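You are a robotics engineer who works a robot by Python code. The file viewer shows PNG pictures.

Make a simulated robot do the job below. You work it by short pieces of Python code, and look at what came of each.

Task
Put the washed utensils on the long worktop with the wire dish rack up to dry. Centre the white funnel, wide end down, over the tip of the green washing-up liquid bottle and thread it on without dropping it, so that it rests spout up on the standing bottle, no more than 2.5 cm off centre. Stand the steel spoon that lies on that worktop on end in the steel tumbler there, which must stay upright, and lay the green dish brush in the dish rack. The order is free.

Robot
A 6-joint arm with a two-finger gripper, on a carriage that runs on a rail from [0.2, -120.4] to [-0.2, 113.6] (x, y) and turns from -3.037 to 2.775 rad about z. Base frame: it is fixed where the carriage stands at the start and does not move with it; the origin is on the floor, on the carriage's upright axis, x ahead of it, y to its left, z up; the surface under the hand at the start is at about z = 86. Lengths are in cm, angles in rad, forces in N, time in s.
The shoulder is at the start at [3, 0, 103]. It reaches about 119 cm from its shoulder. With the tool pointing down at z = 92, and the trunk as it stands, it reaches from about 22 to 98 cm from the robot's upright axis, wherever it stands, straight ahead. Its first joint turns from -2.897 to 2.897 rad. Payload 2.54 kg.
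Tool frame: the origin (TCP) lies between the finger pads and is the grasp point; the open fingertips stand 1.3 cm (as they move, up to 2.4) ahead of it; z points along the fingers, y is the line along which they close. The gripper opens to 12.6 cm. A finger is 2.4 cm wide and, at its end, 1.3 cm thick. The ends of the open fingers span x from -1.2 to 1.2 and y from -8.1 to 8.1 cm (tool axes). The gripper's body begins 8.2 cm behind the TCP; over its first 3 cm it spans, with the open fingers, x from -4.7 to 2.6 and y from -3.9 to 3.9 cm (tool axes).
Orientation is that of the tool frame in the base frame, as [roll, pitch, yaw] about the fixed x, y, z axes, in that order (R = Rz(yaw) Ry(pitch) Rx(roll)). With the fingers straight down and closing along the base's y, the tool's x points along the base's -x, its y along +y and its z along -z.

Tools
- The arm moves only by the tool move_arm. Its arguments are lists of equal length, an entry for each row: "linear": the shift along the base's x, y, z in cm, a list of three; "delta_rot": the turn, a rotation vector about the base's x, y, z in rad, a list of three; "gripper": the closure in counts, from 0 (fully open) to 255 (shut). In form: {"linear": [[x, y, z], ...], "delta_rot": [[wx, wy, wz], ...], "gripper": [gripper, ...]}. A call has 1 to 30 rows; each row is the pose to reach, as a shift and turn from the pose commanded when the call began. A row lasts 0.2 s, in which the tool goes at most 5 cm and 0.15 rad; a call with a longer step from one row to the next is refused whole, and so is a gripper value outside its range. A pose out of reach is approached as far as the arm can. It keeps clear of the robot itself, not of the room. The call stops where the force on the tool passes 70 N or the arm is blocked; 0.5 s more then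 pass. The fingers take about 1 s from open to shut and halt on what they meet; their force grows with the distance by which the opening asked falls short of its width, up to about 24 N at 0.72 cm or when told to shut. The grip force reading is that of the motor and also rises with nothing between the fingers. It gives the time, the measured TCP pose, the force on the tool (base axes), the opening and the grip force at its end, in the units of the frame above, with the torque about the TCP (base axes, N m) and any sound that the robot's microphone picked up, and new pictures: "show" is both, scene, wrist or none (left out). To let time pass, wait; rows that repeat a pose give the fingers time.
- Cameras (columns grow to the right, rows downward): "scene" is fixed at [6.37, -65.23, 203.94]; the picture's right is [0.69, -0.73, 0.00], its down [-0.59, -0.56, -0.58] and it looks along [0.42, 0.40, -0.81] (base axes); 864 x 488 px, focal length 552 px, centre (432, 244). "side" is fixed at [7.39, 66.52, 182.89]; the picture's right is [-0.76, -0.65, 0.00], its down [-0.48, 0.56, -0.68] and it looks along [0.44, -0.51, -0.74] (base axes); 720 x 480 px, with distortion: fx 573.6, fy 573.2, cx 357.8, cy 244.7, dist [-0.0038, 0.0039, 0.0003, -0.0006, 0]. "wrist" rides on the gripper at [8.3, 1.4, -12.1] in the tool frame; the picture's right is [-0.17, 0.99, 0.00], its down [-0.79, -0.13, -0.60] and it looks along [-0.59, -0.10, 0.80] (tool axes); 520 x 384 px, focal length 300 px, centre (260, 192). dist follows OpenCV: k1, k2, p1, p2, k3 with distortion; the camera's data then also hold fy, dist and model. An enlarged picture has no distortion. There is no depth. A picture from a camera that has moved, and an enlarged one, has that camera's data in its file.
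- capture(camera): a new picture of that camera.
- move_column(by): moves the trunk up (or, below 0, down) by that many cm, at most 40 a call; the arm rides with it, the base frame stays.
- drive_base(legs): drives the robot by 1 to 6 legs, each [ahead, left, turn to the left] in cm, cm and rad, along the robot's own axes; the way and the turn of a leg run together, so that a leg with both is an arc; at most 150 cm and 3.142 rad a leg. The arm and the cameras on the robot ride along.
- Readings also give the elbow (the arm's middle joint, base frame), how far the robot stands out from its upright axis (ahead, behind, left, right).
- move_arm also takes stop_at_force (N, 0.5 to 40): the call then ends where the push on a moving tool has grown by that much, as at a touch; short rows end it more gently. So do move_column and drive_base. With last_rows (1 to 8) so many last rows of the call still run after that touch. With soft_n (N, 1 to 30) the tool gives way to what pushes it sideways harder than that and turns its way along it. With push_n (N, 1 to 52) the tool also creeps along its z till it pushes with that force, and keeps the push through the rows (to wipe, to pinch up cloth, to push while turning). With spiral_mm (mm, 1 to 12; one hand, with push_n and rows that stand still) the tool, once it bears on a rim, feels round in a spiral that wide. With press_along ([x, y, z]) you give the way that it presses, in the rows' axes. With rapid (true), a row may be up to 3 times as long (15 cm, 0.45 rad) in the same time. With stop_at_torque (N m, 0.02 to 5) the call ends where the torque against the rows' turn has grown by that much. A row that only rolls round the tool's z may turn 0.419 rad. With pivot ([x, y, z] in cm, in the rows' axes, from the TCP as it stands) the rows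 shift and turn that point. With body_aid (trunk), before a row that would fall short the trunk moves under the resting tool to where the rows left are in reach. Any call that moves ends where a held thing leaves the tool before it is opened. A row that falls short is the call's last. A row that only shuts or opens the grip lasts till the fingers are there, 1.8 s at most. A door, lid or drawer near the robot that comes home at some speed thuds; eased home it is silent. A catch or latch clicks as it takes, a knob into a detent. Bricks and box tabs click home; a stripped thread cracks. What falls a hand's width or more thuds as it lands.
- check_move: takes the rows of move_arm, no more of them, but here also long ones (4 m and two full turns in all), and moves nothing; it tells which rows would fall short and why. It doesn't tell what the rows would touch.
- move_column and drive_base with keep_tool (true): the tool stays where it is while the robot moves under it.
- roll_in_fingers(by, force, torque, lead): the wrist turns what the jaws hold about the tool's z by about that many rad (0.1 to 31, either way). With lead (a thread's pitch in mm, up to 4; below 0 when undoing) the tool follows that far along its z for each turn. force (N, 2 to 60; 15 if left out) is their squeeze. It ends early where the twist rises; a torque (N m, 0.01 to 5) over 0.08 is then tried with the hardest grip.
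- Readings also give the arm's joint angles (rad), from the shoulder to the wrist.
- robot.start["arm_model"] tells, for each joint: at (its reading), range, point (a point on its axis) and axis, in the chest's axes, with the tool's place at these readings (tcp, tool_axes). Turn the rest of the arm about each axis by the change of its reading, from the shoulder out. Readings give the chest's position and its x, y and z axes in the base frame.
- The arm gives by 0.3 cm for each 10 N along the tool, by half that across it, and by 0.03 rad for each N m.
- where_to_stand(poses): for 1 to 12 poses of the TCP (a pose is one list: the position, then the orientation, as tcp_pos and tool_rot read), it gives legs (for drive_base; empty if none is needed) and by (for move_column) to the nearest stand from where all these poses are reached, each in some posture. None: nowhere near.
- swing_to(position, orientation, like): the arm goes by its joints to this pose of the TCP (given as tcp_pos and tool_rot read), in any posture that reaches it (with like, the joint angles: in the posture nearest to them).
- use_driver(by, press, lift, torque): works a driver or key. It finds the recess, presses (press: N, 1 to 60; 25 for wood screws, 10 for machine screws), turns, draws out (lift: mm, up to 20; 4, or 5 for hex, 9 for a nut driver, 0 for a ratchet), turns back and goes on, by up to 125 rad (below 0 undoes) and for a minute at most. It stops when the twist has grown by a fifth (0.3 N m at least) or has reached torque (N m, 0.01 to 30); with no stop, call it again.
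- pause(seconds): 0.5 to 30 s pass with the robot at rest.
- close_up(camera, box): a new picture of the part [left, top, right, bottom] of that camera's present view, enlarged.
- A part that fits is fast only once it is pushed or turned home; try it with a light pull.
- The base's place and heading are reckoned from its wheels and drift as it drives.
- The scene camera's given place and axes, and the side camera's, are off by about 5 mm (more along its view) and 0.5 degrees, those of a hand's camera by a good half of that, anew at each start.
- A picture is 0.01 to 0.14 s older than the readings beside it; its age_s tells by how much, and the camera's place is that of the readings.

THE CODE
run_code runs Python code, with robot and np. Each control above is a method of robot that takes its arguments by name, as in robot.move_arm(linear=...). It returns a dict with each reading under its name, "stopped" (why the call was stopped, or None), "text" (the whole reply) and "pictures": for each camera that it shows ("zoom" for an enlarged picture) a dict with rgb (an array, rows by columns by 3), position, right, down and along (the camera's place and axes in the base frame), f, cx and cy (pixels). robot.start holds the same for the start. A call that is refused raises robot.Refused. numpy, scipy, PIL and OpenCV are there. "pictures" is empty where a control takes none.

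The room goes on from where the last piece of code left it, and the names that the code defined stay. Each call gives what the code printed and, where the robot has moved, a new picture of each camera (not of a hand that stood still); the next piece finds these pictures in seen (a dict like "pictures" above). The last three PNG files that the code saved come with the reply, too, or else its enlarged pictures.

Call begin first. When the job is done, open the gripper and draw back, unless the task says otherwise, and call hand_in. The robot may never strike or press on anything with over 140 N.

Request:
begin()

```text
The code runs in /workdir/runs/start0.
t: 0.0
tcp_pos: [45.23, 11.95, 137.09]
tool_rot: [3.14, 0.002, 3.141]
force: [0.3, -0.3, -0.2]
ft_torque: [0.04, -0.01, -0.01]
gripper_width: 12.5
grasp_force: 0.1
joint angles: [-0.276, -0.117, 0.0, 1.241, 0.0, 1.571, 0.276]
elbow: [-2.03, -1.52, 147.43]
trunk travel left (down, up): [-25.0, 24.0]
robot x, y, heading: [-0.12, -0.09, -0.003]
stands out: [49.9, 23.8, 136.7, 143.4]
chest position: [-0.01, -0.07, 102.98]
chest axes: [[1.0, 0.0, 0.0], [0.0, 1.0, 0.0], [0.0, 0.0, 1.0]]
at 0 s; pictures: scene, wrist, side
```

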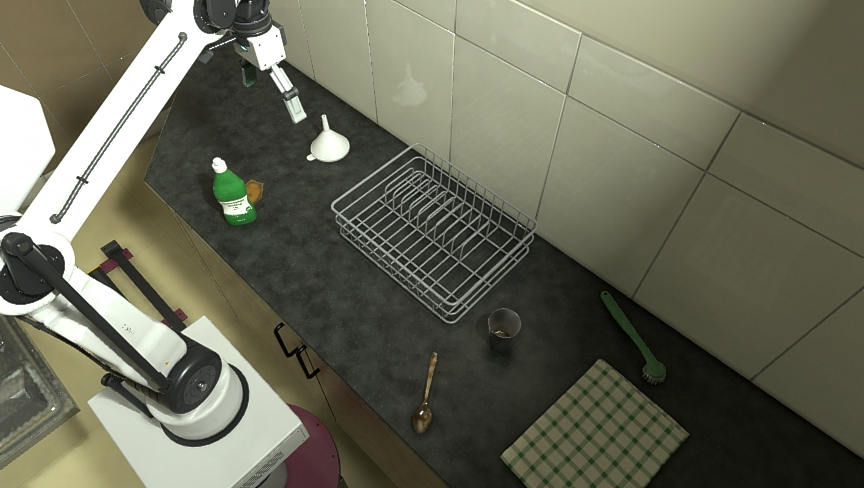

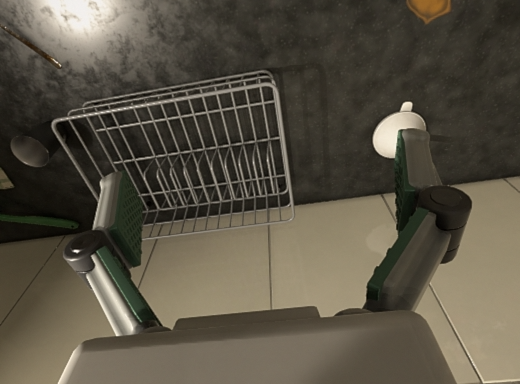

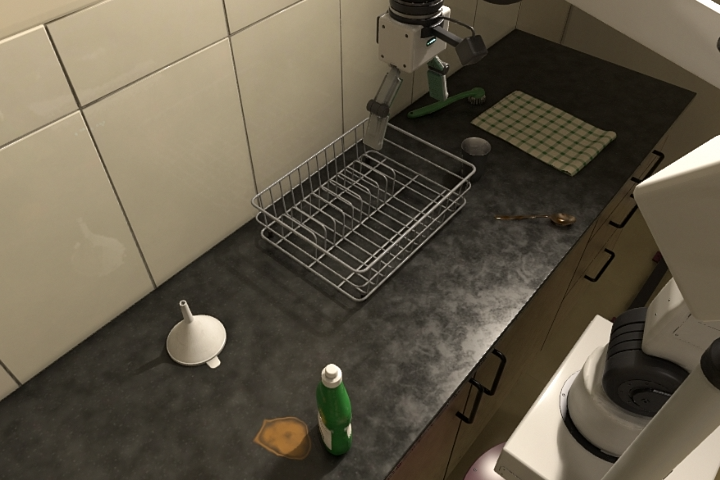

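```python
import json
print(robot.start.keys())
for k,v in robot.start.items():
    if k not in('pictures','text'): print(k,v)
for c,p in robot.start['pictures'].items():
    print(c,{k:v for k,v in p.items() if k!='rgb'})
r=robot.close_up(camera='scene',box=[180,100,380,240])
print({k:v for k,v in r['pictures']['zoom'].items() if k!='rgb'}, r['pictures']['zoom']['rgb'].shape)
r=robot.close_up(camera='scene',box=[390,280,690,450])
r=robot.close_up(camera='side',box=[140,280,400,480])
```

```text
dict_keys(['stopped', 'text', 't', 'tcp_pos', 'tool_rot', 'force', 'ft_torque', 'gripper_width', 'grasp_force', 'joint angles', 'elbow', 'trunk travel left (down, up)', 'robot x, y, heading', 'stands out', 'chest position', 'chest axes', 'pictures', 'arm_model'])
stopped None
t 0.0
tcp_pos [45.23, 11.95, 137.09]
tool_rot [3.14, 0.002, 3.141]
force [0.3, -0.3, -0.2]
ft_torque [0.04, -0.01, -0.01]
gripper_width 12.5
grasp_force 0.1
joint angles [-0.276, -0.117, 0.0, 1.241, 0.0, 1.571, 0.276]
elbow [-2.03, -1.52, 147.43]
trunk travel left (down, up) [-25.0, 24.0]
robot x, y, heading [-0.12, -0.09, -0.003]
stands out [49.9, 23.8, 136.7, 143.4]
chest position [-0.01, -0.07, 102.98]
chest axes [[1.0, 0.0, 0.0], [0.0, 1.0, 0.0], [0.0, 0.0, 1.0]]
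arm_model {'at': [-0.27594, -0.11676, 0.0, 1.24163, -0.00052, 1.57045, 0.27611], 'range': [[-2.86234, 2.86234], [-0.90757, 1.46608], [0.0, 0.0], [0.48869, 2.9147], [-2.86234, 2.86234], [-2.00713, 2.00713], [-3.00197, 3.00197]], 'point': [[3.0, 0.0, -17.8], [3.0, 0.0, 0.0], [1.5, -0.43, 13.32], [-2.01, -1.42, 44.42], [35.58, 9.22, 57.76], [45.2, 11.95, 57.76], [45.2, 11.94, 51.26]], 'axis': [[0.0, 0.0, -1.0], [0.0, 0.0, 0.0], [0.0, 0.0, 0.0], [0.0, 0.0, 0.0], [0.9622, 0.2724, 0.0], [-0.2724, 0.9622, -0.0006], [0.0005, -0.0005, -1.0]], 'slides': [False, False, False, False, False, False, False], 'tcp': [45.21, 11.93, 34.19], 'tool_axes': [[-1.0, 0.0003, -0.0005], [0.0003, 1.0, -0.0005], [0.0005, -0.0005, -1.0]]}
scene {'position': array([  6.37, -65.23, 203.94]), 'right': array([ 0.6859, -0.7277,  0.    ]), 'down': array([-0.592 , -0.558 , -0.5815]), 'along': array([ 0.4231,  0.3989, -0.8136]), 'f': 551.5, 'cx': 432.0, 'cy': 244.0, 'age_s': 0.043}
wrist {'position': array([ 36.98,  13.4 , 149.28]), 'right': array([ 0.1672,  0.9859, -0.0012]), 'down': array([ 0.7912, -0.1335,  0.597 ]), 'along': array([ 0.5884, -0.1007, -0.8023]), 'f': 300.0, 'cx': 260.0, 'cy': 192.0, 'age_s': 0.035}
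side {'position': array([  7.39,  66.52, 182.89]), 'right': array([-0.7577, -0.6526,  0.    ]), 'down': array([-0.4808,  0.5582, -0.6762]), 'along': array([ 0.4413, -0.5124, -0.7367]), 'f': 573.6, 'cx': 357.8, 'cy': 244.7, 'fy': 573.2, 'dist': array([-0.0038,  0.0039,  0.0003, -0.0006,  0.    ]), 'model': 'radial', 'age_s': 0.022}
{'position': array([  6.37, -65.23, 203.94]), 'right': array([ 0.6859, -0.7277,  0.    ]), 'down': array([-0.592 , -0.558 , -0.5815]), 'along': array([ 0.4231,  0.3989, -0.8136]), 'f': 1922.3, 'cx': 961.8, 'cy': 501.9, 'age_s': 0.043} (488, 864, 3)
at 0 s; pictures: 002_zoom.png, 003_zoom.png, 004_zoom.png
```

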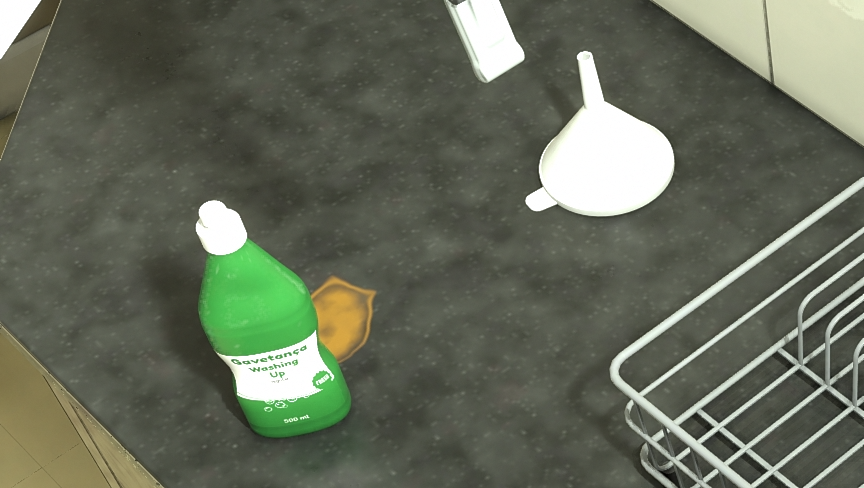

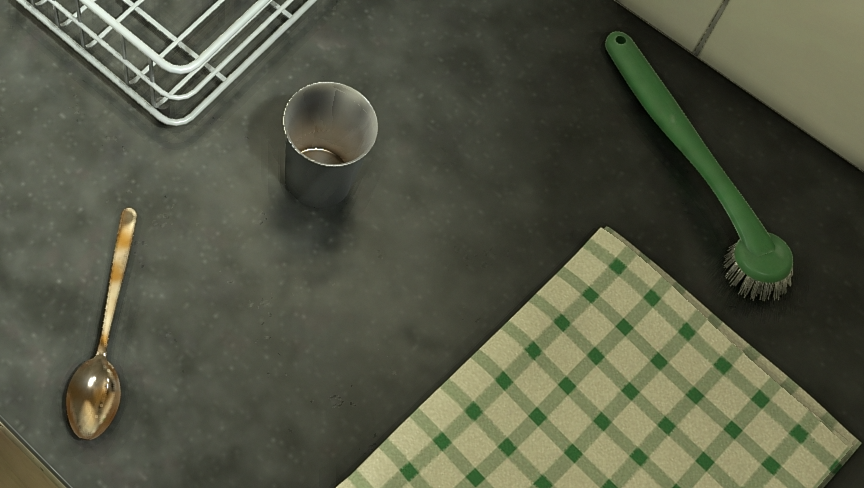

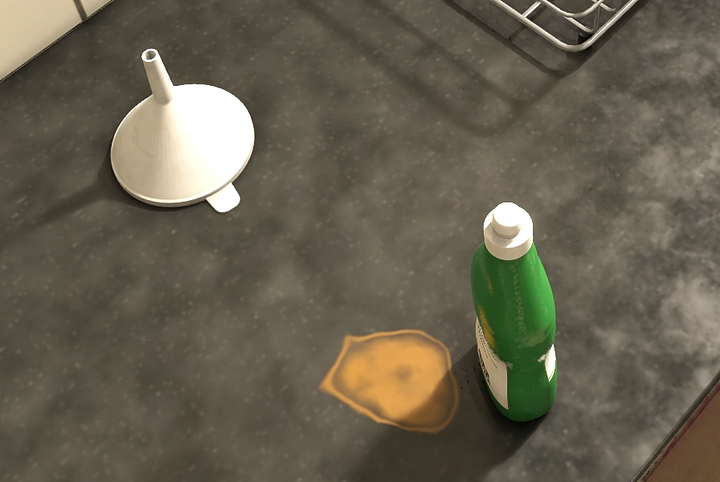

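```python
from PIL import Image, ImageDraw
from scipy.spatial.transform import Rotation as Rot
import cv2
def ray(p,u,v):
    fy=p.get('fy',p['f'])
    x=(u-p['cx'])/p['f']; y=(v-p['cy'])/fy
    if 'dist' in p and p['dist'] is not None:
        K=np.array([[p['f'],0,p['cx']],[0,fy,p['cy']],[0,0,1]])
        x,y=cv2.undistortPoints(np.array([[[u,v]]],float),K,np.array(p['dist'],float))[0,0]
    d=np.array(p['along'])+x*np.array(p['right'])+y*np.array(p['down'])
    return np.array(p['position'],float),d/np.linalg.norm(d)
def onz(p,u,v,z):
    o,d=ray(p,u,v); return o+d*(z-o[2])/d[2]
def tri(*obs):
    A=np.zeros((3,3));b=np.zeros(3);rs=[]
    for p,u,v in obs:
        o,d=ray(p,u,v);M=np.eye(3)-np.outer(d,d);A+=M;b+=M@o;rs.append((o,M))
    X=np.linalg.solve(A,b)
    return np.round(X,2),[round(float(np.linalg.norm(M@(X-o))),2) for o,M in rs]
def proj(p,X):
    d=np.array(X,float)-np.array(p['position']);z=d@np.array(p['along'])
    return np.array([p['cx']+p['f']*(d@np.array(p['right']))/z,p['cy']+p.get('fy',p['f'])*(d@np.array(p['down']))/z])
def zoom(cam,box,name=None):
    p=robot.close_up(camera=cam,box=box)['pictures']['zoom']
    if name: Image.fromarray(p['rgb']).save(name)
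    return p
S0=robot.start['pictures']['scene'];D0=robot.start['pictures']['side'];W0=robot.start['pictures']['wrist']
z1=zoom('scene',[180,100,380,240]); z2=zoom('scene',[390,280,690,450]); z3=zoom('side',[140,280,400,480])
print('funnel tip',tri((z1,585,55),(z3,150,55)))
print('funnel tab',tri((z1,535,203),(z3,226,203)))
print('bottle tip',tri((z1,212,208),(z3,507,213)))
print('stain',tri((z1,376,292),(z3,347,336)),tri((z1,331,277),(z3,320,387)))
z4=zoom('side',[400,60,640,240],'z4.png')
z5=zoom('side',[240,110,490,310],'z5.png')
z6=zoom('scene',[320,130,560,330],'z6.png')
```

```text
funnel tip (array([72.93, 39.5 , 98.14]), [0.07, 0.07])
funnel tab (array([65.93, 40.73, 85.65]), [0.19, 0.19])
bottle tip (array([ 38.82,  36.01, 108.42]), [0.02, 0.02])
stain (array([50.35, 42.18, 85.76]), [0.06, 0.06]) (array([48.84, 46.17, 85.84]), [0.13, 0.13])
at 0 s; pictures: z4.png, z5.png, z6.png
```

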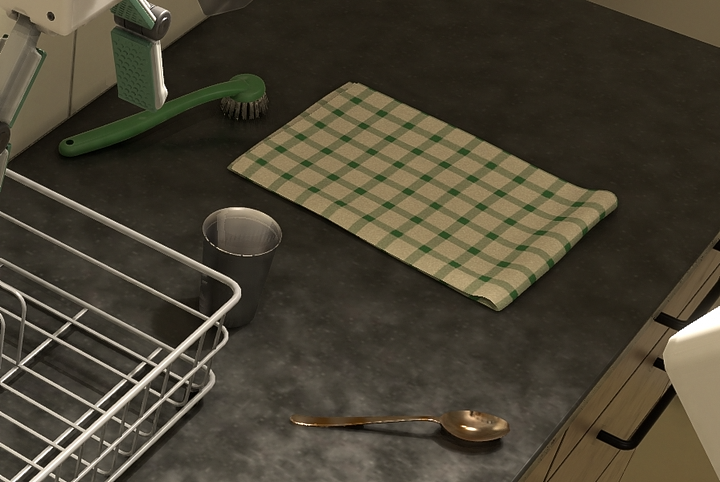

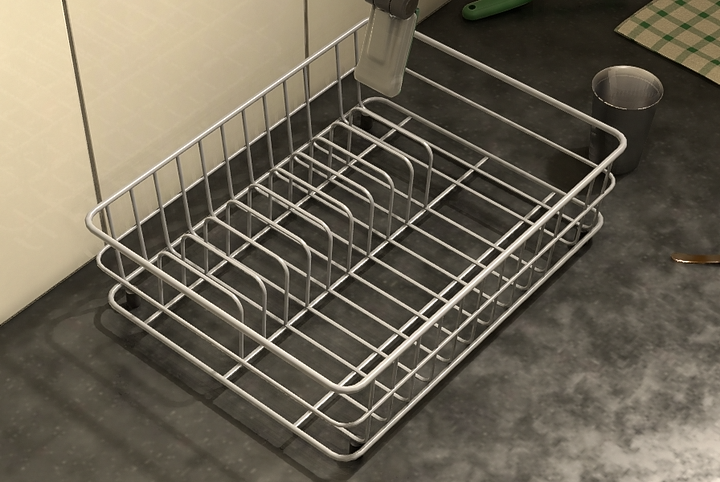

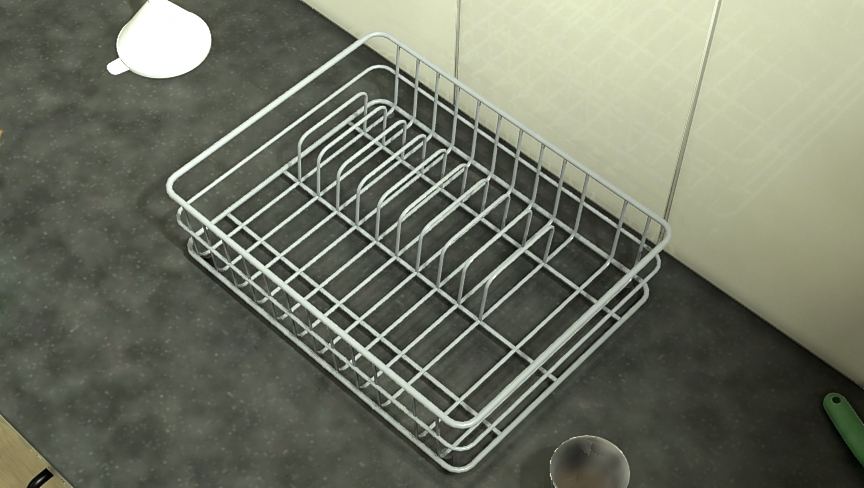

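```python
print('spoon handle end',tri((z2,130,209),(z4,290,420)))
print('spoon bowl tip',tri((z2,88,439),(z4,510,427)))
print('spoon neck',tri((z2,102,352),(z4,440,420)))
print('tumbler top',tri((z2,330.5,124),(z4,242,232)))
print('brush hole',tri((z2,621,41),(z4,69,143)))
print('brush head',tri((z2,765,253),(z4,246,83)))
print('rack top corners')
print(tri((z6,169,187),(z5,347,390)))
print(tri((z6,378,35),(z5,89,220)))
print(tri((z6,461,425),(z5,625,143)))
print(onz(z6,668,232,97))
print('rack bottom corners',tri((z6,190,250),(z5,350,459)),tri((z6,458,470),(z5,601,220)),tri((z6,383,101),(z5,111,298)))
print('hoop base', tri((z6,300,185),(z5,240,362)), tri((z6,482,321),(z5,427,207)))
# wall
for u,v in [(310,5),(700,270),(860,385)]: print('wall',onz(z6,u,v,85.8))
for u,v in [(147,180),(450,486)]: print('edge',onz(S0,u,v,85.8))
print('funnel rim',[np.round(onz(z3,u,v,86.3),2) for u,v in [(111,150),(254,135),(175,205)]])
print('tumbler rim',[np.round(onz(z2,u,v,96),2) for u,v in [(284,120),(377,128),(330,83),(331,165)]])
```

```text
spoon handle end (array([ 46.13, -28.96,  86.05]), [0.4, 0.4])
spoon bowl tip (array([ 30.42, -39.51,  87.45]), [0.4, 0.4])
spoon neck (array([ 35.55, -35.89,  87.82]), [0.26, 0.26])
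tumbler top (array([ 58.76, -38.14,  95.25]), [0.43, 0.43])
brush hole (array([ 86.16, -49.1 ,  86.78]), [0.55, 0.55])
brush head (array([ 76.17, -67.89,  89.2 ]), [0.64, 0.64])
rack top corners
(array([53.05, 12.66, 97.99]), [0.25, 0.25])
(array([83.54, 12.61, 97.79]), [0.31, 0.31])
(array([ 52.88, -27.55,  98.1 ]), [0.24, 0.24])
[ 83.66947142 -27.51641588  97.        ]
rack bottom corners (array([53.36, 11.83, 87.76]), [0.28, 0.28]) (array([ 53.52, -27.06,  88.02]), [0.33, 0.33]) (array([83.34, 12.  , 87.49]), [0.15, 0.15])
hoop base (array([68.05,  9.93, 87.58]), [0.42, 0.42]) (array([ 67.99, -17.26,  87.94]), [0.29, 0.29])
wall [89.77652087 31.18342043 85.8       ]
wall [ 89.97471008 -29.23327566  85.8       ]
wall [ 89.39671712 -49.75694427  85.8       ]
edge [28.11724038 67.72915053 85.8       ]
edge [ 26.89873598 -50.82712301  85.8       ]
funnel rim [array([76.78, 43.84, 86.3 ]), array([69.01, 35.23, 86.3 ]), array([68.69, 43.66, 86.3 ])]
tumbler rim [array([ 55.76, -35.62,  96.  ]), array([ 60.08, -41.19,  96.  ]), array([ 60.65, -36.15,  96.  ]), array([ 55.28, -40.59,  96.  ])]
at 0 s; pictures: none, as the robot has not moved
```

```python
ST={'r':robot.start,'g':0}
def pose():
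    r=ST['r']; return np.array(r['tcp_pos'],float),Rot.from_euler('xyz',r['tool_rot'])
def brief(r):
    print({k:r.get(k) for k in ['stopped','t','tcp_pos','tool_rot','force','ft_torque','gripper_width','grasp_force','joint angles','elbow','robot x, y, heading']})
    for line in r['text'].split('\n'):
        if any(w in line.lower() for w in ['sound','short','heard','thud','click','stop']): print('  >>',line)
def rows(pos=None,R=None,g=None,step=3.0,astep=0.1,hold=1,ease=True):
    p0,R0_=pose()
    d=np.zeros(3) if pos is None else np.array(pos,float)-p0
    w=np.zeros(3) if R is None else (R*R0_.inv()).as_rotvec()
    k=1.5 if ease else 1.0
    n=max(1,int(np.ceil(k*max(np.linalg.norm(d)/step,np.linalg.norm(w)/astep))))
    t=np.arange(1,n+1)/n
    s=3*t**2-2*t**3 if ease else t
    s=list(s)+[1.0]*hold
    g=ST['g'] if g is None else g
    return dict(linear=[(d*x).tolist() for x in s],delta_rot=[(w*x).tolist() for x in s],gripper=[g]*len(s))
def go(pos=None,R=None,g=None,step=3.0,astep=0.1,hold=1,ease=True,quiet=False,**kw):
    a=rows(pos,R,g,step,astep,hold,ease)
    if len(a['linear'])>30:
        p0,Ra=pose()
        pm=None if pos is None else (p0+np.array(pos,float))/2
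        Rm=None if R is None else Rot.from_rotvec((R*Ra.inv()).as_rotvec()/2)*Ra
        r=go(pm,Rm,g,step,astep,0,ease,True,**kw)
        if r['stopped']: 
            brief(r); return r
        return go(pos,R,g,step,astep,hold,ease,quiet,**kw)
    r=robot.move_arm(**a,**kw)
    ST['r']=r; ST['g']=a['gripper'][-1]
    if not quiet: brief(r)
    return r
def grip(g,n=1,hold=3):
    gs=[int(round(x)) for x in np.linspace(ST['g'],g,n+1)[1:]]+[g]*hold
    r=robot.move_arm(linear=[[0,0,0]]*len(gs),delta_rot=[[0,0,0]]*len(gs),gripper=gs)
    ST['r']=r;ST['g']=g;brief(r);return r
def chk(pos,R):
    p0,Ra=pose()
    r=robot.check_move(linear=[(np.array(pos,float)-p0).tolist()],delta_rot=[(R*Ra.inv()).as_rotvec().tolist()],gripper=[ST['g']])
    print(r['text'])
RD=Rot.from_matrix([[-1,0,0],[0,1,0],[0,0,-1]])
chk([72.9,39.5,97],RD)
r=go([60,30,128],RD,g=120)
r=go([72.9,39.5,110],RD)
```

```text
every row is in reach
{'stopped': None, 't': 2.7, 'tcp_pos': [58.75, 28.67, 128.72], 'tool_rot': [3.141, 0.002, 3.141], 'force': [-0.7, -0.4, -0.7], 'ft_torque': [0.0, -0.01, 0.0], 'gripper_width': 6.47, 'grasp_force': 0.1, 'joint angles': [-0.475, 0.271, 0.0, 1.419, -0.002, 1.573, 0.476], 'elbow': [13.82, 5.51, 146.34], 'robot x, y, heading': [-0.12, -0.09, -0.003]}
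  >> out of reach, approached as far as the arm can: row 12 (row 12: the arm would meet the robot's body; short by 1.2 cm and 0.0 rad)
{'stopped': None, 't': 3.3, 'tcp_pos': [58.84, 28.82, 128.48], 'tool_rot': [3.14, 0.002, 3.141], 'force': [0.0, -0.2, 0.1], 'ft_torque': [-0.01, -0.04, -0.02], 'gripper_width': 6.47, 'grasp_force': 0.0, 'joint angles': [-0.476, 0.272, 0.0, 1.424, -0.002, 1.571, 0.476], 'elbow': [13.71, 5.61, 146.34], 'robot x, y, heading': [-0.12, -0.09, -0.003]}
  >> out of reach, approached as far as the arm can: row 2 (row 2: the arm would meet the robot's body; short by 1.5 cm and 0.0 rad)
at 3 s; pictures: scene, wrist, side
```

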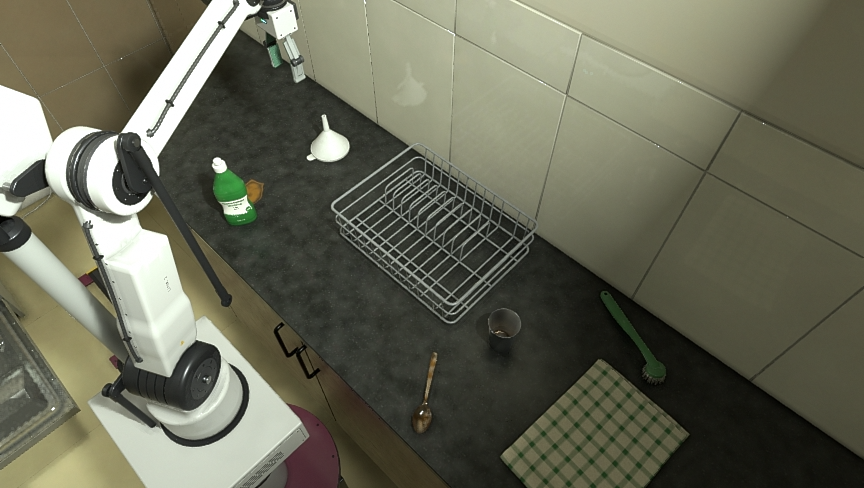

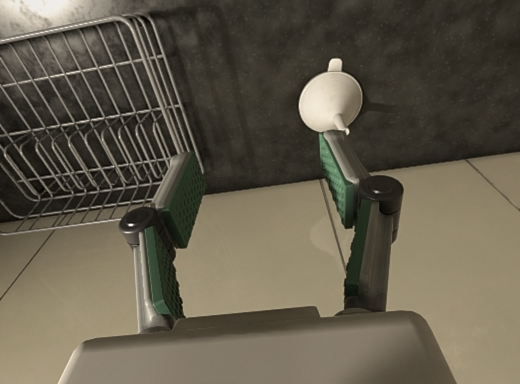

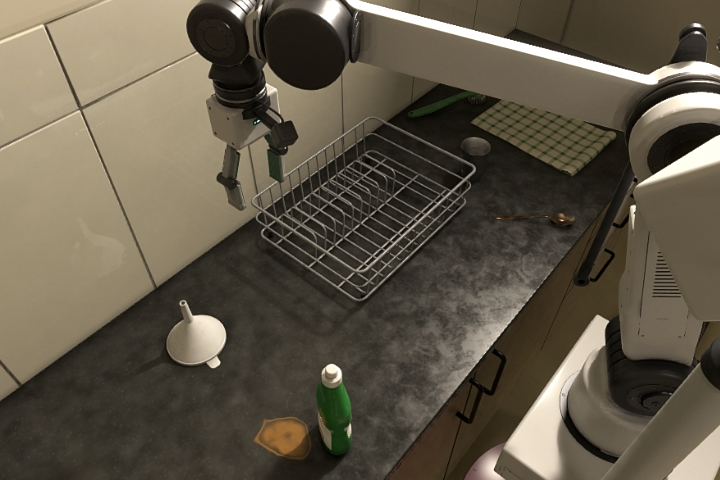

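```python
print(ST['r']['text'])
print('rod end',tri((seen['scene'],227,302),(seen['side'],583,280)))
e=RD.as_euler('xyz').tolist()
r=robot.where_to_stand(poses=[[72.9,39.5,97]+e,[72.9,39.5,125]+e,[38.8,36,125]+e,[38.8,36,112]+e])
print(r['text'])
for p in [[72.9,39.5,110],[65,25,120],[72.9,30,110],[38.8,36,125],[60,10,120]]:
    print(p);chk(p,RD)
```

```text
t: 3.3
tcp_pos: [58.84, 28.82, 128.48]
tool_rot: [3.14, 0.002, 3.141]
force: [0.0, -0.2, 0.1]
ft_torque: [-0.01, -0.04, -0.02]
gripper_width: 6.47
grasp_force: 0.0
joint angles: [-0.476, 0.272, 0.0, 1.424, -0.002, 1.571, 0.476]
elbow: [13.71, 5.61, 146.34]
out of reach, approached as far as the arm can: row 2 (row 2: the arm would meet the robot's body; short by 1.5 cm and 0.0 rad)
joints allow a turn about the tool's z of: [2.443, 0.0]
trunk travel left (down, up): [-25.0, 24.0]
robot x, y, heading: [-0.12, -0.09, -0.003]
stands out: [64.0, 23.8, 136.7, 143.4]
chest position: [-0.02, -0.07, 102.98]
chest axes: [[1.0, 0.0, 0.0001], [0.0, 1.0, 0.0], [-0.0001, 0.0, 1.0]]
rod end (array([ 17.68,  -0.75, 111.6 ]), [0.13, 0.13])
legs: [[-0.04, 22.69, 0.0]]
by: 20.0
[72.9, 39.5, 110]
would fall short: row 1 (row 1: the arm would meet the robot's body; short by 25.5 cm and 0.0 rad; another posture of the arm reaches the last pose; with body_aid the robot looks for a place from which the rows are in reach)
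[65, 25, 120]
every row is in reach
[72.9, 30, 110]
every row is in reach
[38.8, 36, 125]
would fall short: row 1 (row 1: the arm would meet the robot's body; short by 21.5 cm and 0.0 rad; the last pose is in reach with the trunk moved by 15.0 cm; with body_aid the robot looks for a place from which the rows are in reach)
[60, 10, 120]
every row is in reach
at 3 s; pictures: scene, wrist, side
```

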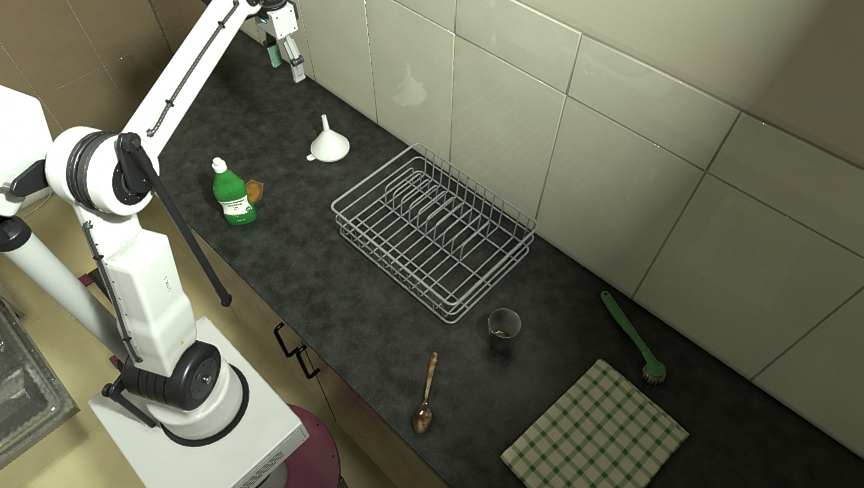

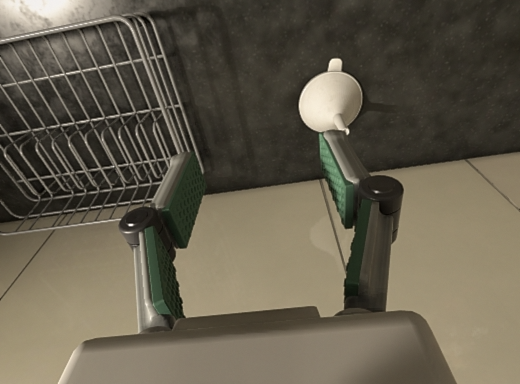

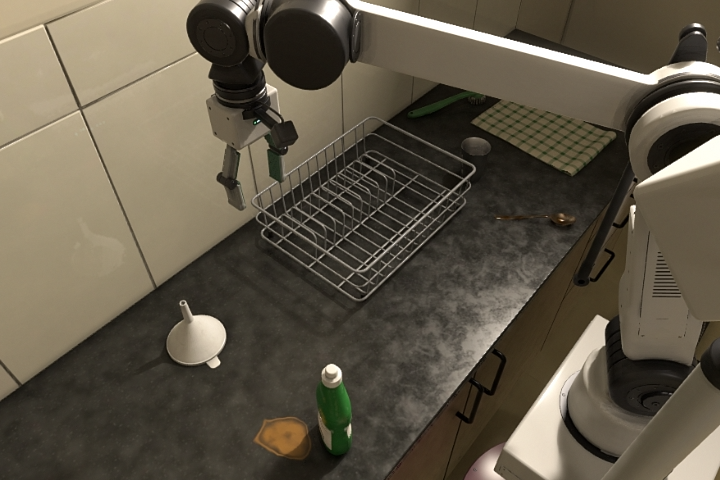

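```python
r=go([60,2,128],RD)
r=robot.drive_base(legs=[[0,34,0]]);ST['r']=r;brief(r)
for p in [[72.9,39.5,110],[72.9,39.5,97],[72.9,39.5,125],[38.8,36,125],[38.8,36,111]]:
    print(p);chk(p,RD)
```

```text
{'stopped': None, 't': 6.5, 'tcp_pos': [60.25, 2.01, 128.2], 'tool_rot': [-3.138, -0.007, 3.141], 'force': [-0.2, 0.1, -0.5], 'ft_torque': [0.0, -0.01, -0.03], 'gripper_width': 6.47, 'grasp_force': 0.1, 'joint angles': [-0.037, 0.145, 0.0, 1.461, -0.002, 1.578, 0.037], 'elbow': [9.37, 0.19, 147.37], 'robot x, y, heading': [-0.12, -0.09, -0.003]}
{'stopped': None, 't': 9.0, 'tcp_pos': [60.22, 37.07, 128.15], 'tool_rot': [-3.139, -0.005, -3.135], 'force': [-0.9, -0.3, 0.3], 'ft_torque': [-0.02, 0.02, 0.02], 'gripper_width': 6.47, 'grasp_force': 0.0, 'joint angles': [-0.037, 0.145, 0.0, 1.461, -0.002, 1.576, 0.037], 'elbow': [9.26, 34.98, 147.07], 'robot x, y, heading': [0.01, 35.05, 0.008]}
[72.9, 39.5, 110]
every row is in reach
[72.9, 39.5, 97]
every row is in reach
[72.9, 39.5, 125]
every row is in reach
[38.8, 36, 125]
every row is in reach
[38.8, 36, 111]
every row is in reach
at 9 s; pictures: scene, wrist, side
```

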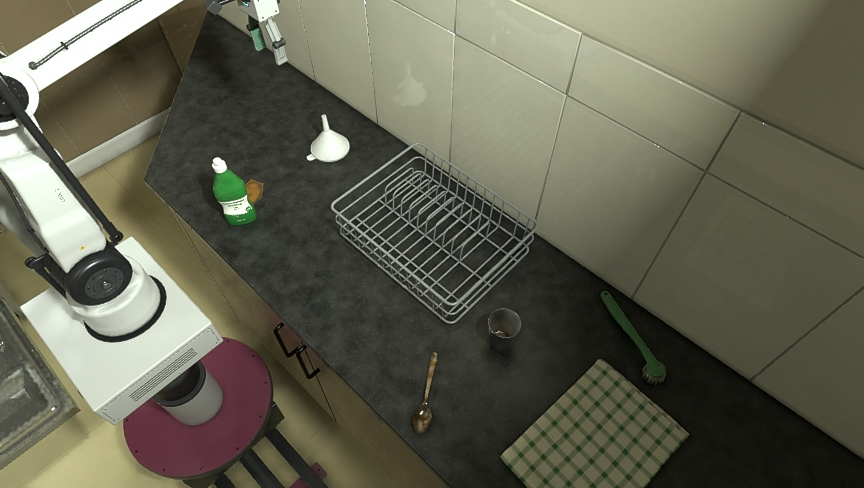

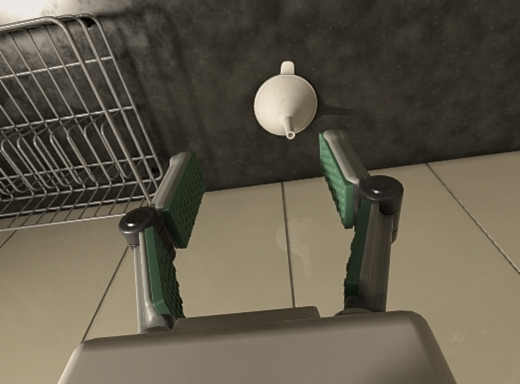

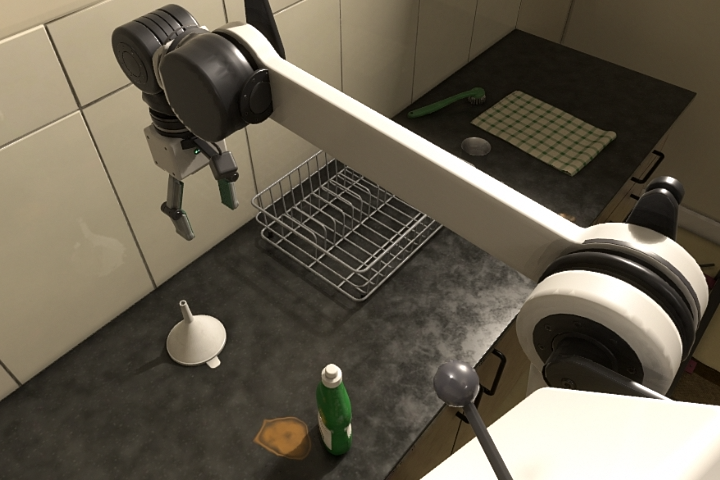

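```python
wa=zoom('wrist',[230,50,350,150],'wa.png')
r=go([71,39.5,108],RD,g=150,hold=3)
wb=robot.capture(camera='wrist')['pictures']['wrist']
print(proj(wb,[72.93,39.5,98.14]),proj(wa,[72.93,39.5,98.14]))
u,v=proj(wb,[72.93,39.5,95])
wb=zoom('wrist',[u-80,v-70,u+80,v+50],'wb.png')
print(proj(wb,[72.93,39.5,98.14]))
```

```text
{'stopped': None, 't': 12.0, 'tcp_pos': [70.88, 39.62, 107.93], 'tool_rot': [3.137, -0.002, 3.139], 'force': [-0.2, 0.5, -0.1], 'ft_torque': [0.0, -0.03, -0.01], 'gripper_width': 5.08, 'grasp_force': 0.1, 'joint angles': [-0.065, 0.431, 0.0, 1.868, 0.003, 1.573, 0.073], 'elbow': [21.76, 35.95, 143.54], 'robot x, y, heading': [-0.01, 34.47, 0.007]}
[265.26994972 132.88105067] [259.18992492 331.99580168]
[261.86383909 274.21936216]
at 12 s; pictures: scene, wrist, side, wa.png, wb.png
```

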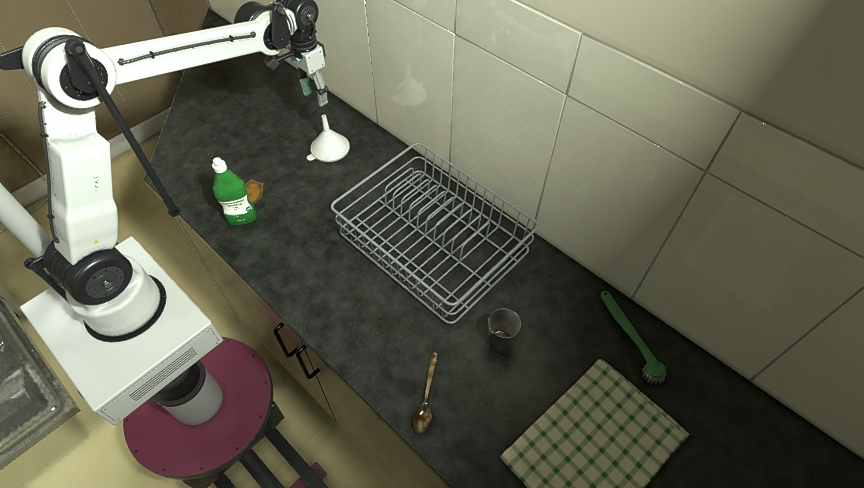

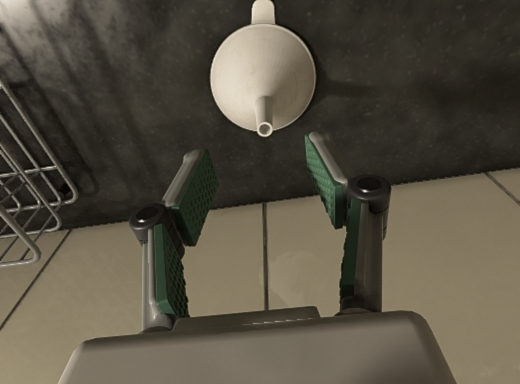

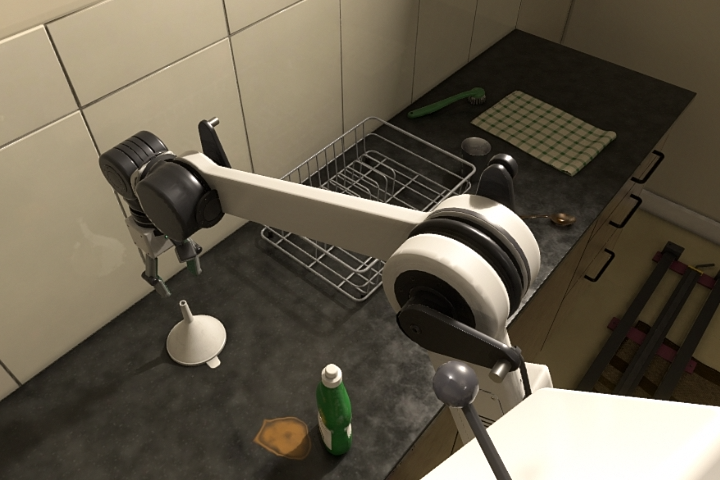

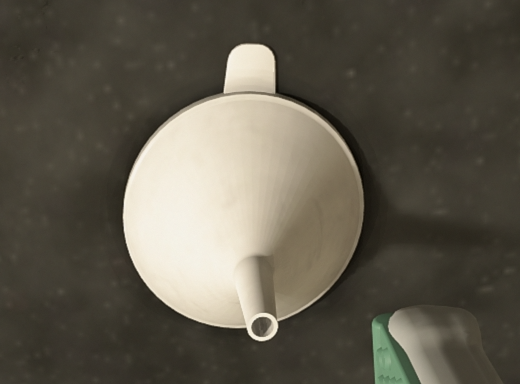

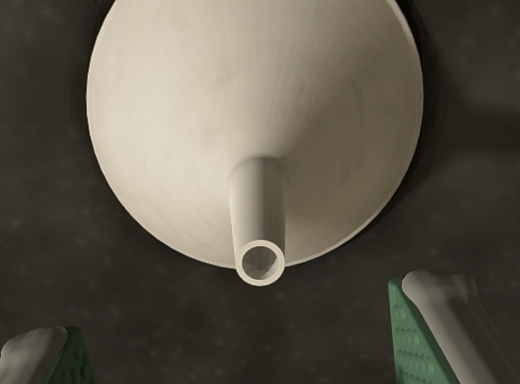

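```python
print(onz(wb,260,263,98.14),onz(wa,263,326.5,98.14), tri((wb,260,263),(z1,585,55),(z3,150,55)))
def circfit(P):
    P=np.array(P)[:,:2];A=np.c_[2*P,np.ones(len(P))];s=np.linalg.lstsq(A,(P**2).sum(1),rcond=None)[0]
    r=np.sqrt(s[2]+s[0]**2+s[1]**2);return np.round(s[:2],2),round(r,2),np.round(np.linalg.norm(P-s[:2],axis=1)-r,2)
print(circfit([onz(wa,u,v,86.6) for u,v in [(123,216),(364,204),(250,93),(230,327),(160,125),(333,286)]]))
print(circfit([onz(wb,u,v,86.6) for u,v in [(87,97),(423,94),(230,267),(99,25),(398,3),(350,234)]]))
r=go([72.7,39.5,102],RD,g=170,hold=3,step=2)
wc=zoom('wrist',[170,80,350,240],'wc.png')
sc=zoom('scene',[280,80,380,170],'sc.png')
dc=zoom('side',[130,260,250,380],'dc.png')
print(proj(wc,[72.7,39.5,98.14]))
```

```text
[72.6243214  39.50205408 98.14      ] [72.71919382 39.67762824 98.14      ] (array([72.82, 39.49, 98.15]), [0.18, 0.05, 0.16])
(array([72.53, 39.66]), np.float64(5.79), array([-0.04, -0.02, -0.06, -0.03,  0.1 ,  0.05]))
(array([72.4, 39.5]), np.float64(5.73), array([-0.05,  0.02,  0.06,  0.03,  0.01, -0.06]))
{'stopped': None, 't': 13.7, 'tcp_pos': [72.71, 39.45, 101.82], 'tool_rot': [-3.138, 0.005, -3.137], 'force': [-0.6, 0.4, -0.1], 'ft_torque': [-0.04, -0.02, -0.03], 'gripper_width': 4.06, 'grasp_force': 0.0, 'joint angles': [-0.063, 0.515, 0.0, 1.977, -0.003, 1.567, 0.063], 'elbow': [24.83, 36.25, 141.86], 'robot x, y, heading': [-0.01, 34.47, 0.007]}
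[263.6320849  151.47435469]
at 14 s; pictures: scene, wrist, side, wc.png, sc.png, dc.png
```

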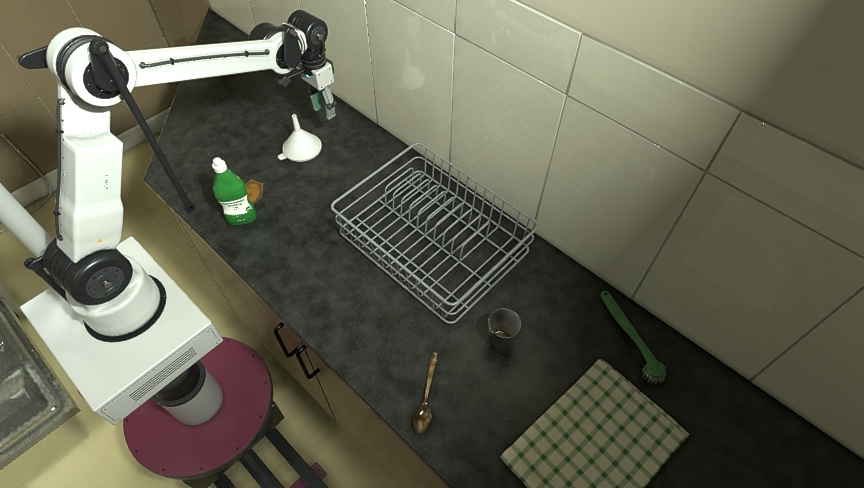

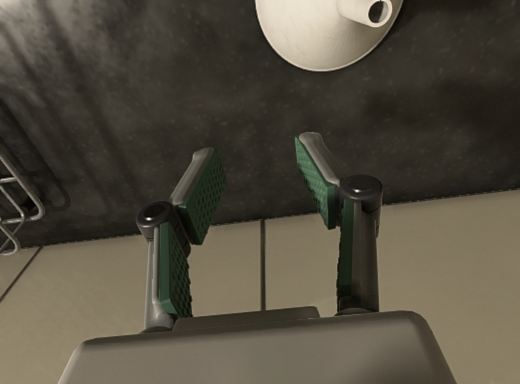

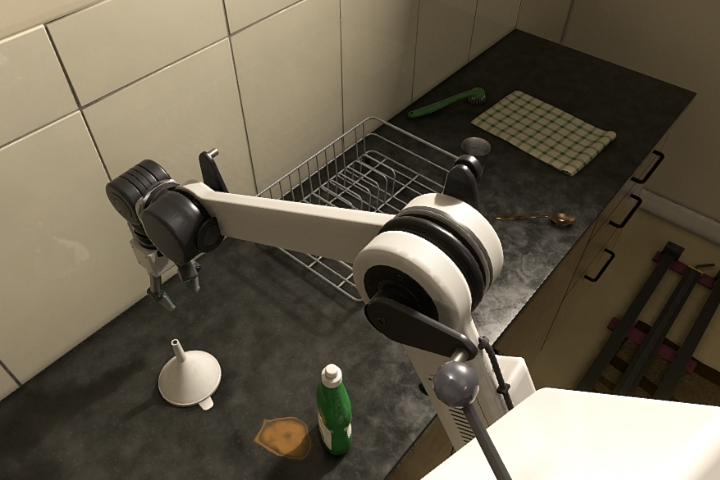

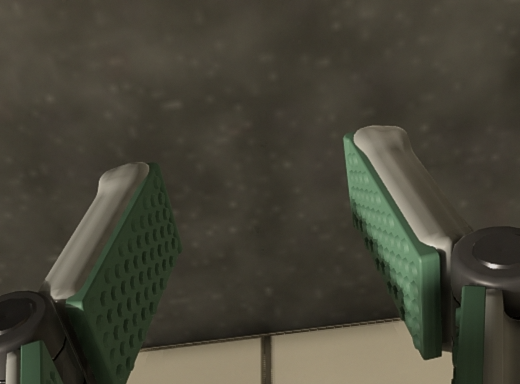

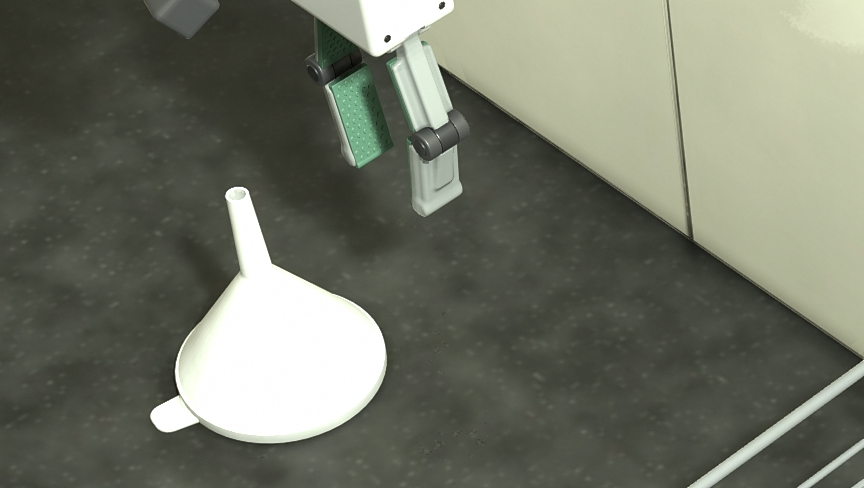

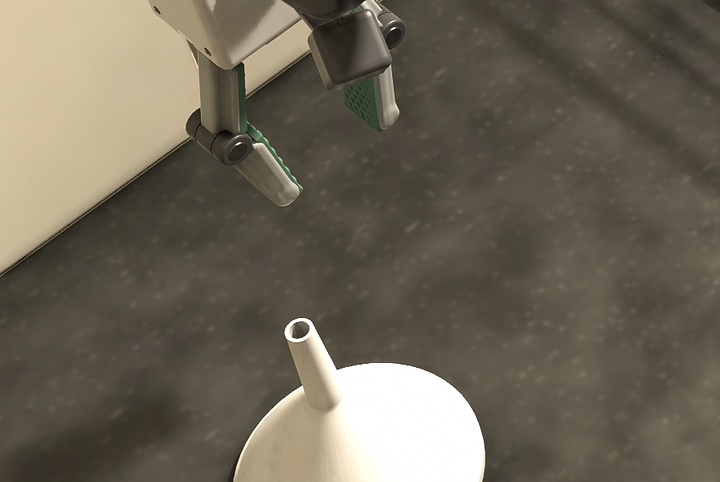

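```python
print(ST['r']['text'])
print('tip',tri((sc,237,194),(dc,299,330)))
r=go([68,42,108],RD,hold=3)
r=robot.pause(seconds=1.5);ST['r']=r;brief(r)
wd=robot.capture(camera='wrist')['pictures']['wrist']
u,v=proj(wd,[66,45,93])
wd=zoom('wrist',[max(0,u-90),max(0,v-70),max(0,u-90)+180,max(0,v-70)+140],'wd.png')
sd=zoom('scene',[250,80,350,170],'sd.png')
dd=zoom('side',[130,300,250,420],'dd.png')
```

```text
t: 13.7
tcp_pos: [72.71, 39.45, 101.82]
tool_rot: [-3.138, 0.005, -3.137]
force: [-0.6, 0.4, -0.1]
mean force: [0.22, 0.16, -0.41]
ft_torque: [-0.04, -0.02, -0.03]
gripper_width: 4.06
grasp_force: 0.0
joint angles: [-0.063, 0.515, 0.0, 1.977, -0.003, 1.567, 0.063]
elbow: [24.83, 36.25, 141.86]
joints allow a turn about the tool's z of: [2.793, -2.967]
trunk travel left (down, up): [-25.0, 24.0]
robot x, y, heading: [-0.01, 34.47, 0.007]
stands out: [77.5, 23.8, 102.1, 178.0]
chest position: [-0.13, 34.64, 102.96]
chest axes: [[1.0, 0.006, 0.0], [-0.006, 1.0, 0.0], [0.0, 0.0, 1.0]]
tip (array([67.15, 45.68, 98.11]), [0.07, 0.07])
{'stopped': None, 't': 15.4, 'tcp_pos': [68.19, 42.08, 108.36], 'tool_rot': [3.137, -0.002, 3.14], 'force': [0.0, 0.3, 0.2], 'ft_torque': [0.02, 0.0, 0.0], 'gripper_width': 4.06, 'grasp_force': 0.1, 'joint angles': [-0.106, 0.377, 0.0, 1.883, 0.003, 1.571, 0.115], 'elbow': [19.12, 36.44, 144.16], 'robot x, y, heading': [-0.01, 34.47, 0.007]}
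{'stopped': None, 't': 16.9, 'tcp_pos': [68.2, 42.07, 108.36], 'tool_rot': [3.137, -0.002, 3.14], 'force': [0.0, -0.3, -0.3], 'ft_torque': [-0.02, 0.02, -0.02], 'gripper_width': 4.06, 'grasp_force': 0.1, 'joint angles': [-0.106, 0.377, 0.0, 1.883, 0.003, 1.573, 0.115], 'elbow': [19.12, 36.44, 144.16], 'robot x, y, heading': [-0.01, 34.47, 0.007]}
at 17 s; pictures: scene, wrist, side, wd.png, sd.png, dd.png
```

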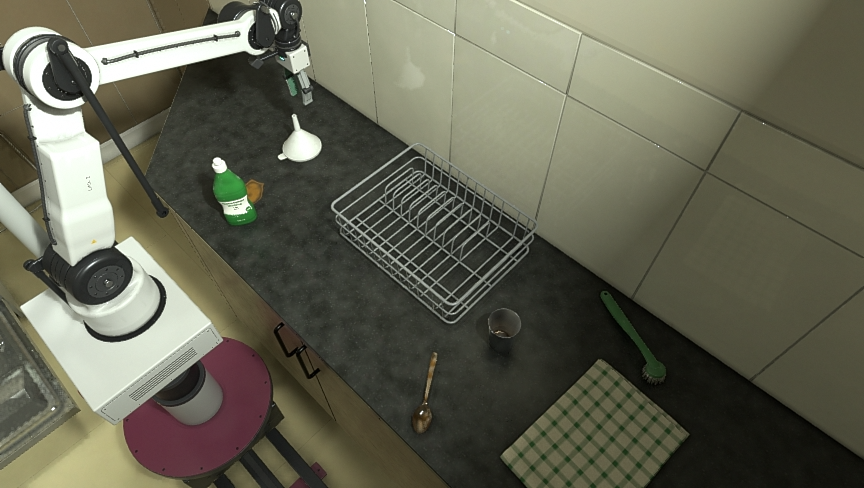

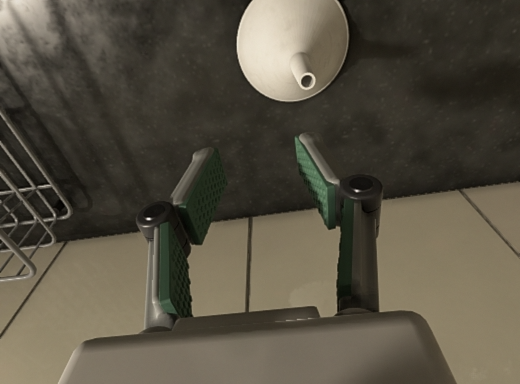

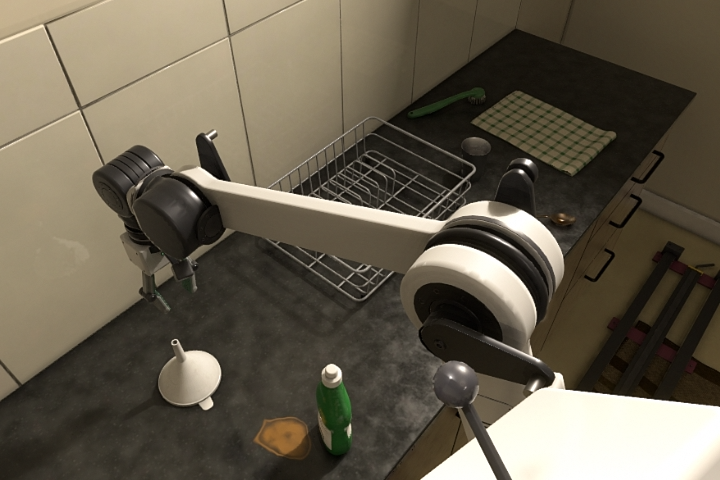

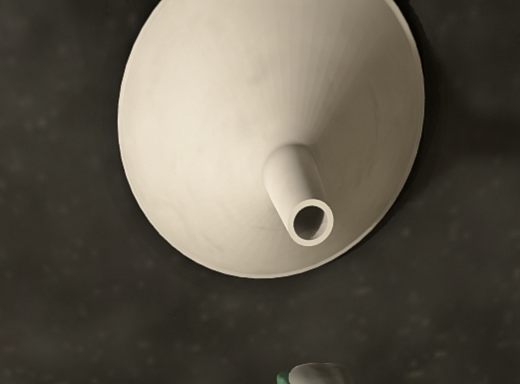

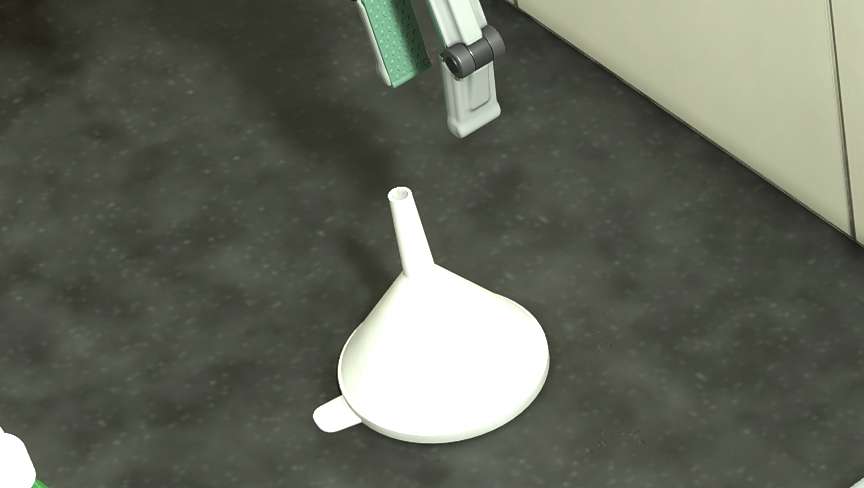

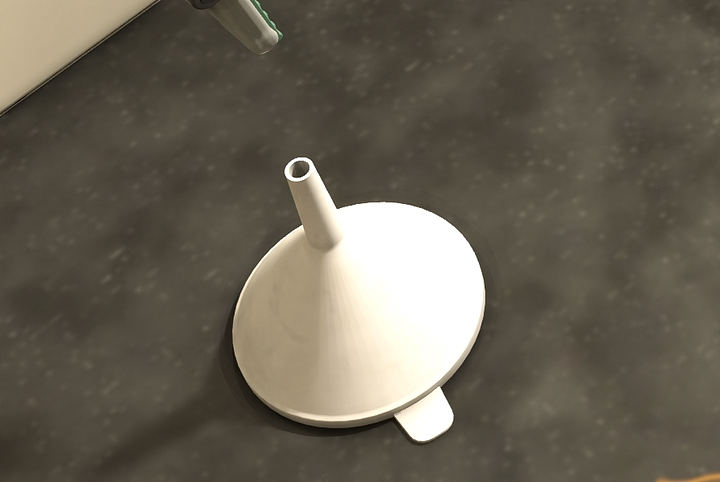

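```python
print(onz(wd,310.5,222,98.14),tri((sd,400,194),(dd,299,169)),tri((sd,400,194),(dd,299,169),(wd,310.5,222)))
r=go([66.9,45.7,106],RD,hold=2)
r=grip(255,n=3,hold=4)
we=zoom('wrist',[180,70,340,230],'we.png')
p=pose()[0]
u,v=proj(S0,p);se=zoom('scene',[u-50,v-45,u+50,v+35],'se.png')
u,v=proj(D0,p);de=zoom('side',[u-60,v-55,u+60,v+55],'de.png')
for q in (we,se,de): print([np.round(proj(q,p+np.array([0,0,-k]))) for k in (0,1,2,2.4)])
```

```text
[66.8727293  45.83857872 98.14      ] (array([67.17, 45.67, 98.11]), [0.07, 0.07]) (array([67.06, 45.73, 98.13]), [0.1, 0.15, 0.21])
{'stopped': None, 't': 18.0, 'tcp_pos': [66.75, 45.66, 105.89], 'tool_rot': [-3.129, 0.0, 3.14], 'force': [-0.7, 0.0, -0.1], 'ft_torque': [0.02, -0.01, 0.0], 'gripper_width': 4.06, 'grasp_force': 0.1, 'joint angles': [-0.169, 0.375, 0.0, 1.946, -0.01, 1.573, 0.178], 'elbow': [19.33, 37.72, 144.73], 'robot x, y, heading': [-0.01, 34.47, 0.007]}
{'stopped': None, 't': 20.2, 'tcp_pos': [66.76, 45.66, 105.88], 'tool_rot': [-3.137, -0.009, 3.138], 'force': [0.8, -0.1, -0.8], 'ft_torque': [-0.04, 0.0, -0.03], 'gripper_width': 0.0, 'grasp_force': 18.5, 'joint angles': [-0.168, 0.379, 0.0, 1.944, -0.003, 1.578, 0.175], 'elbow': [19.17, 37.61, 144.56], 'robot x, y, heading': [-0.01, 34.47, 0.007]}
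[array([255., 274.]), array([255., 248.]), array([256., 224.]), array([256., 215.])]
[array([432., 274.]), array([437., 292.]), array([442., 310.]), array([443., 317.])]
[array([360., 241.]), array([366., 256.]), array([373., 272.]), array([375., 278.])]
at 20 s; pictures: scene, wrist, side, we.png, se.png, de.png
```

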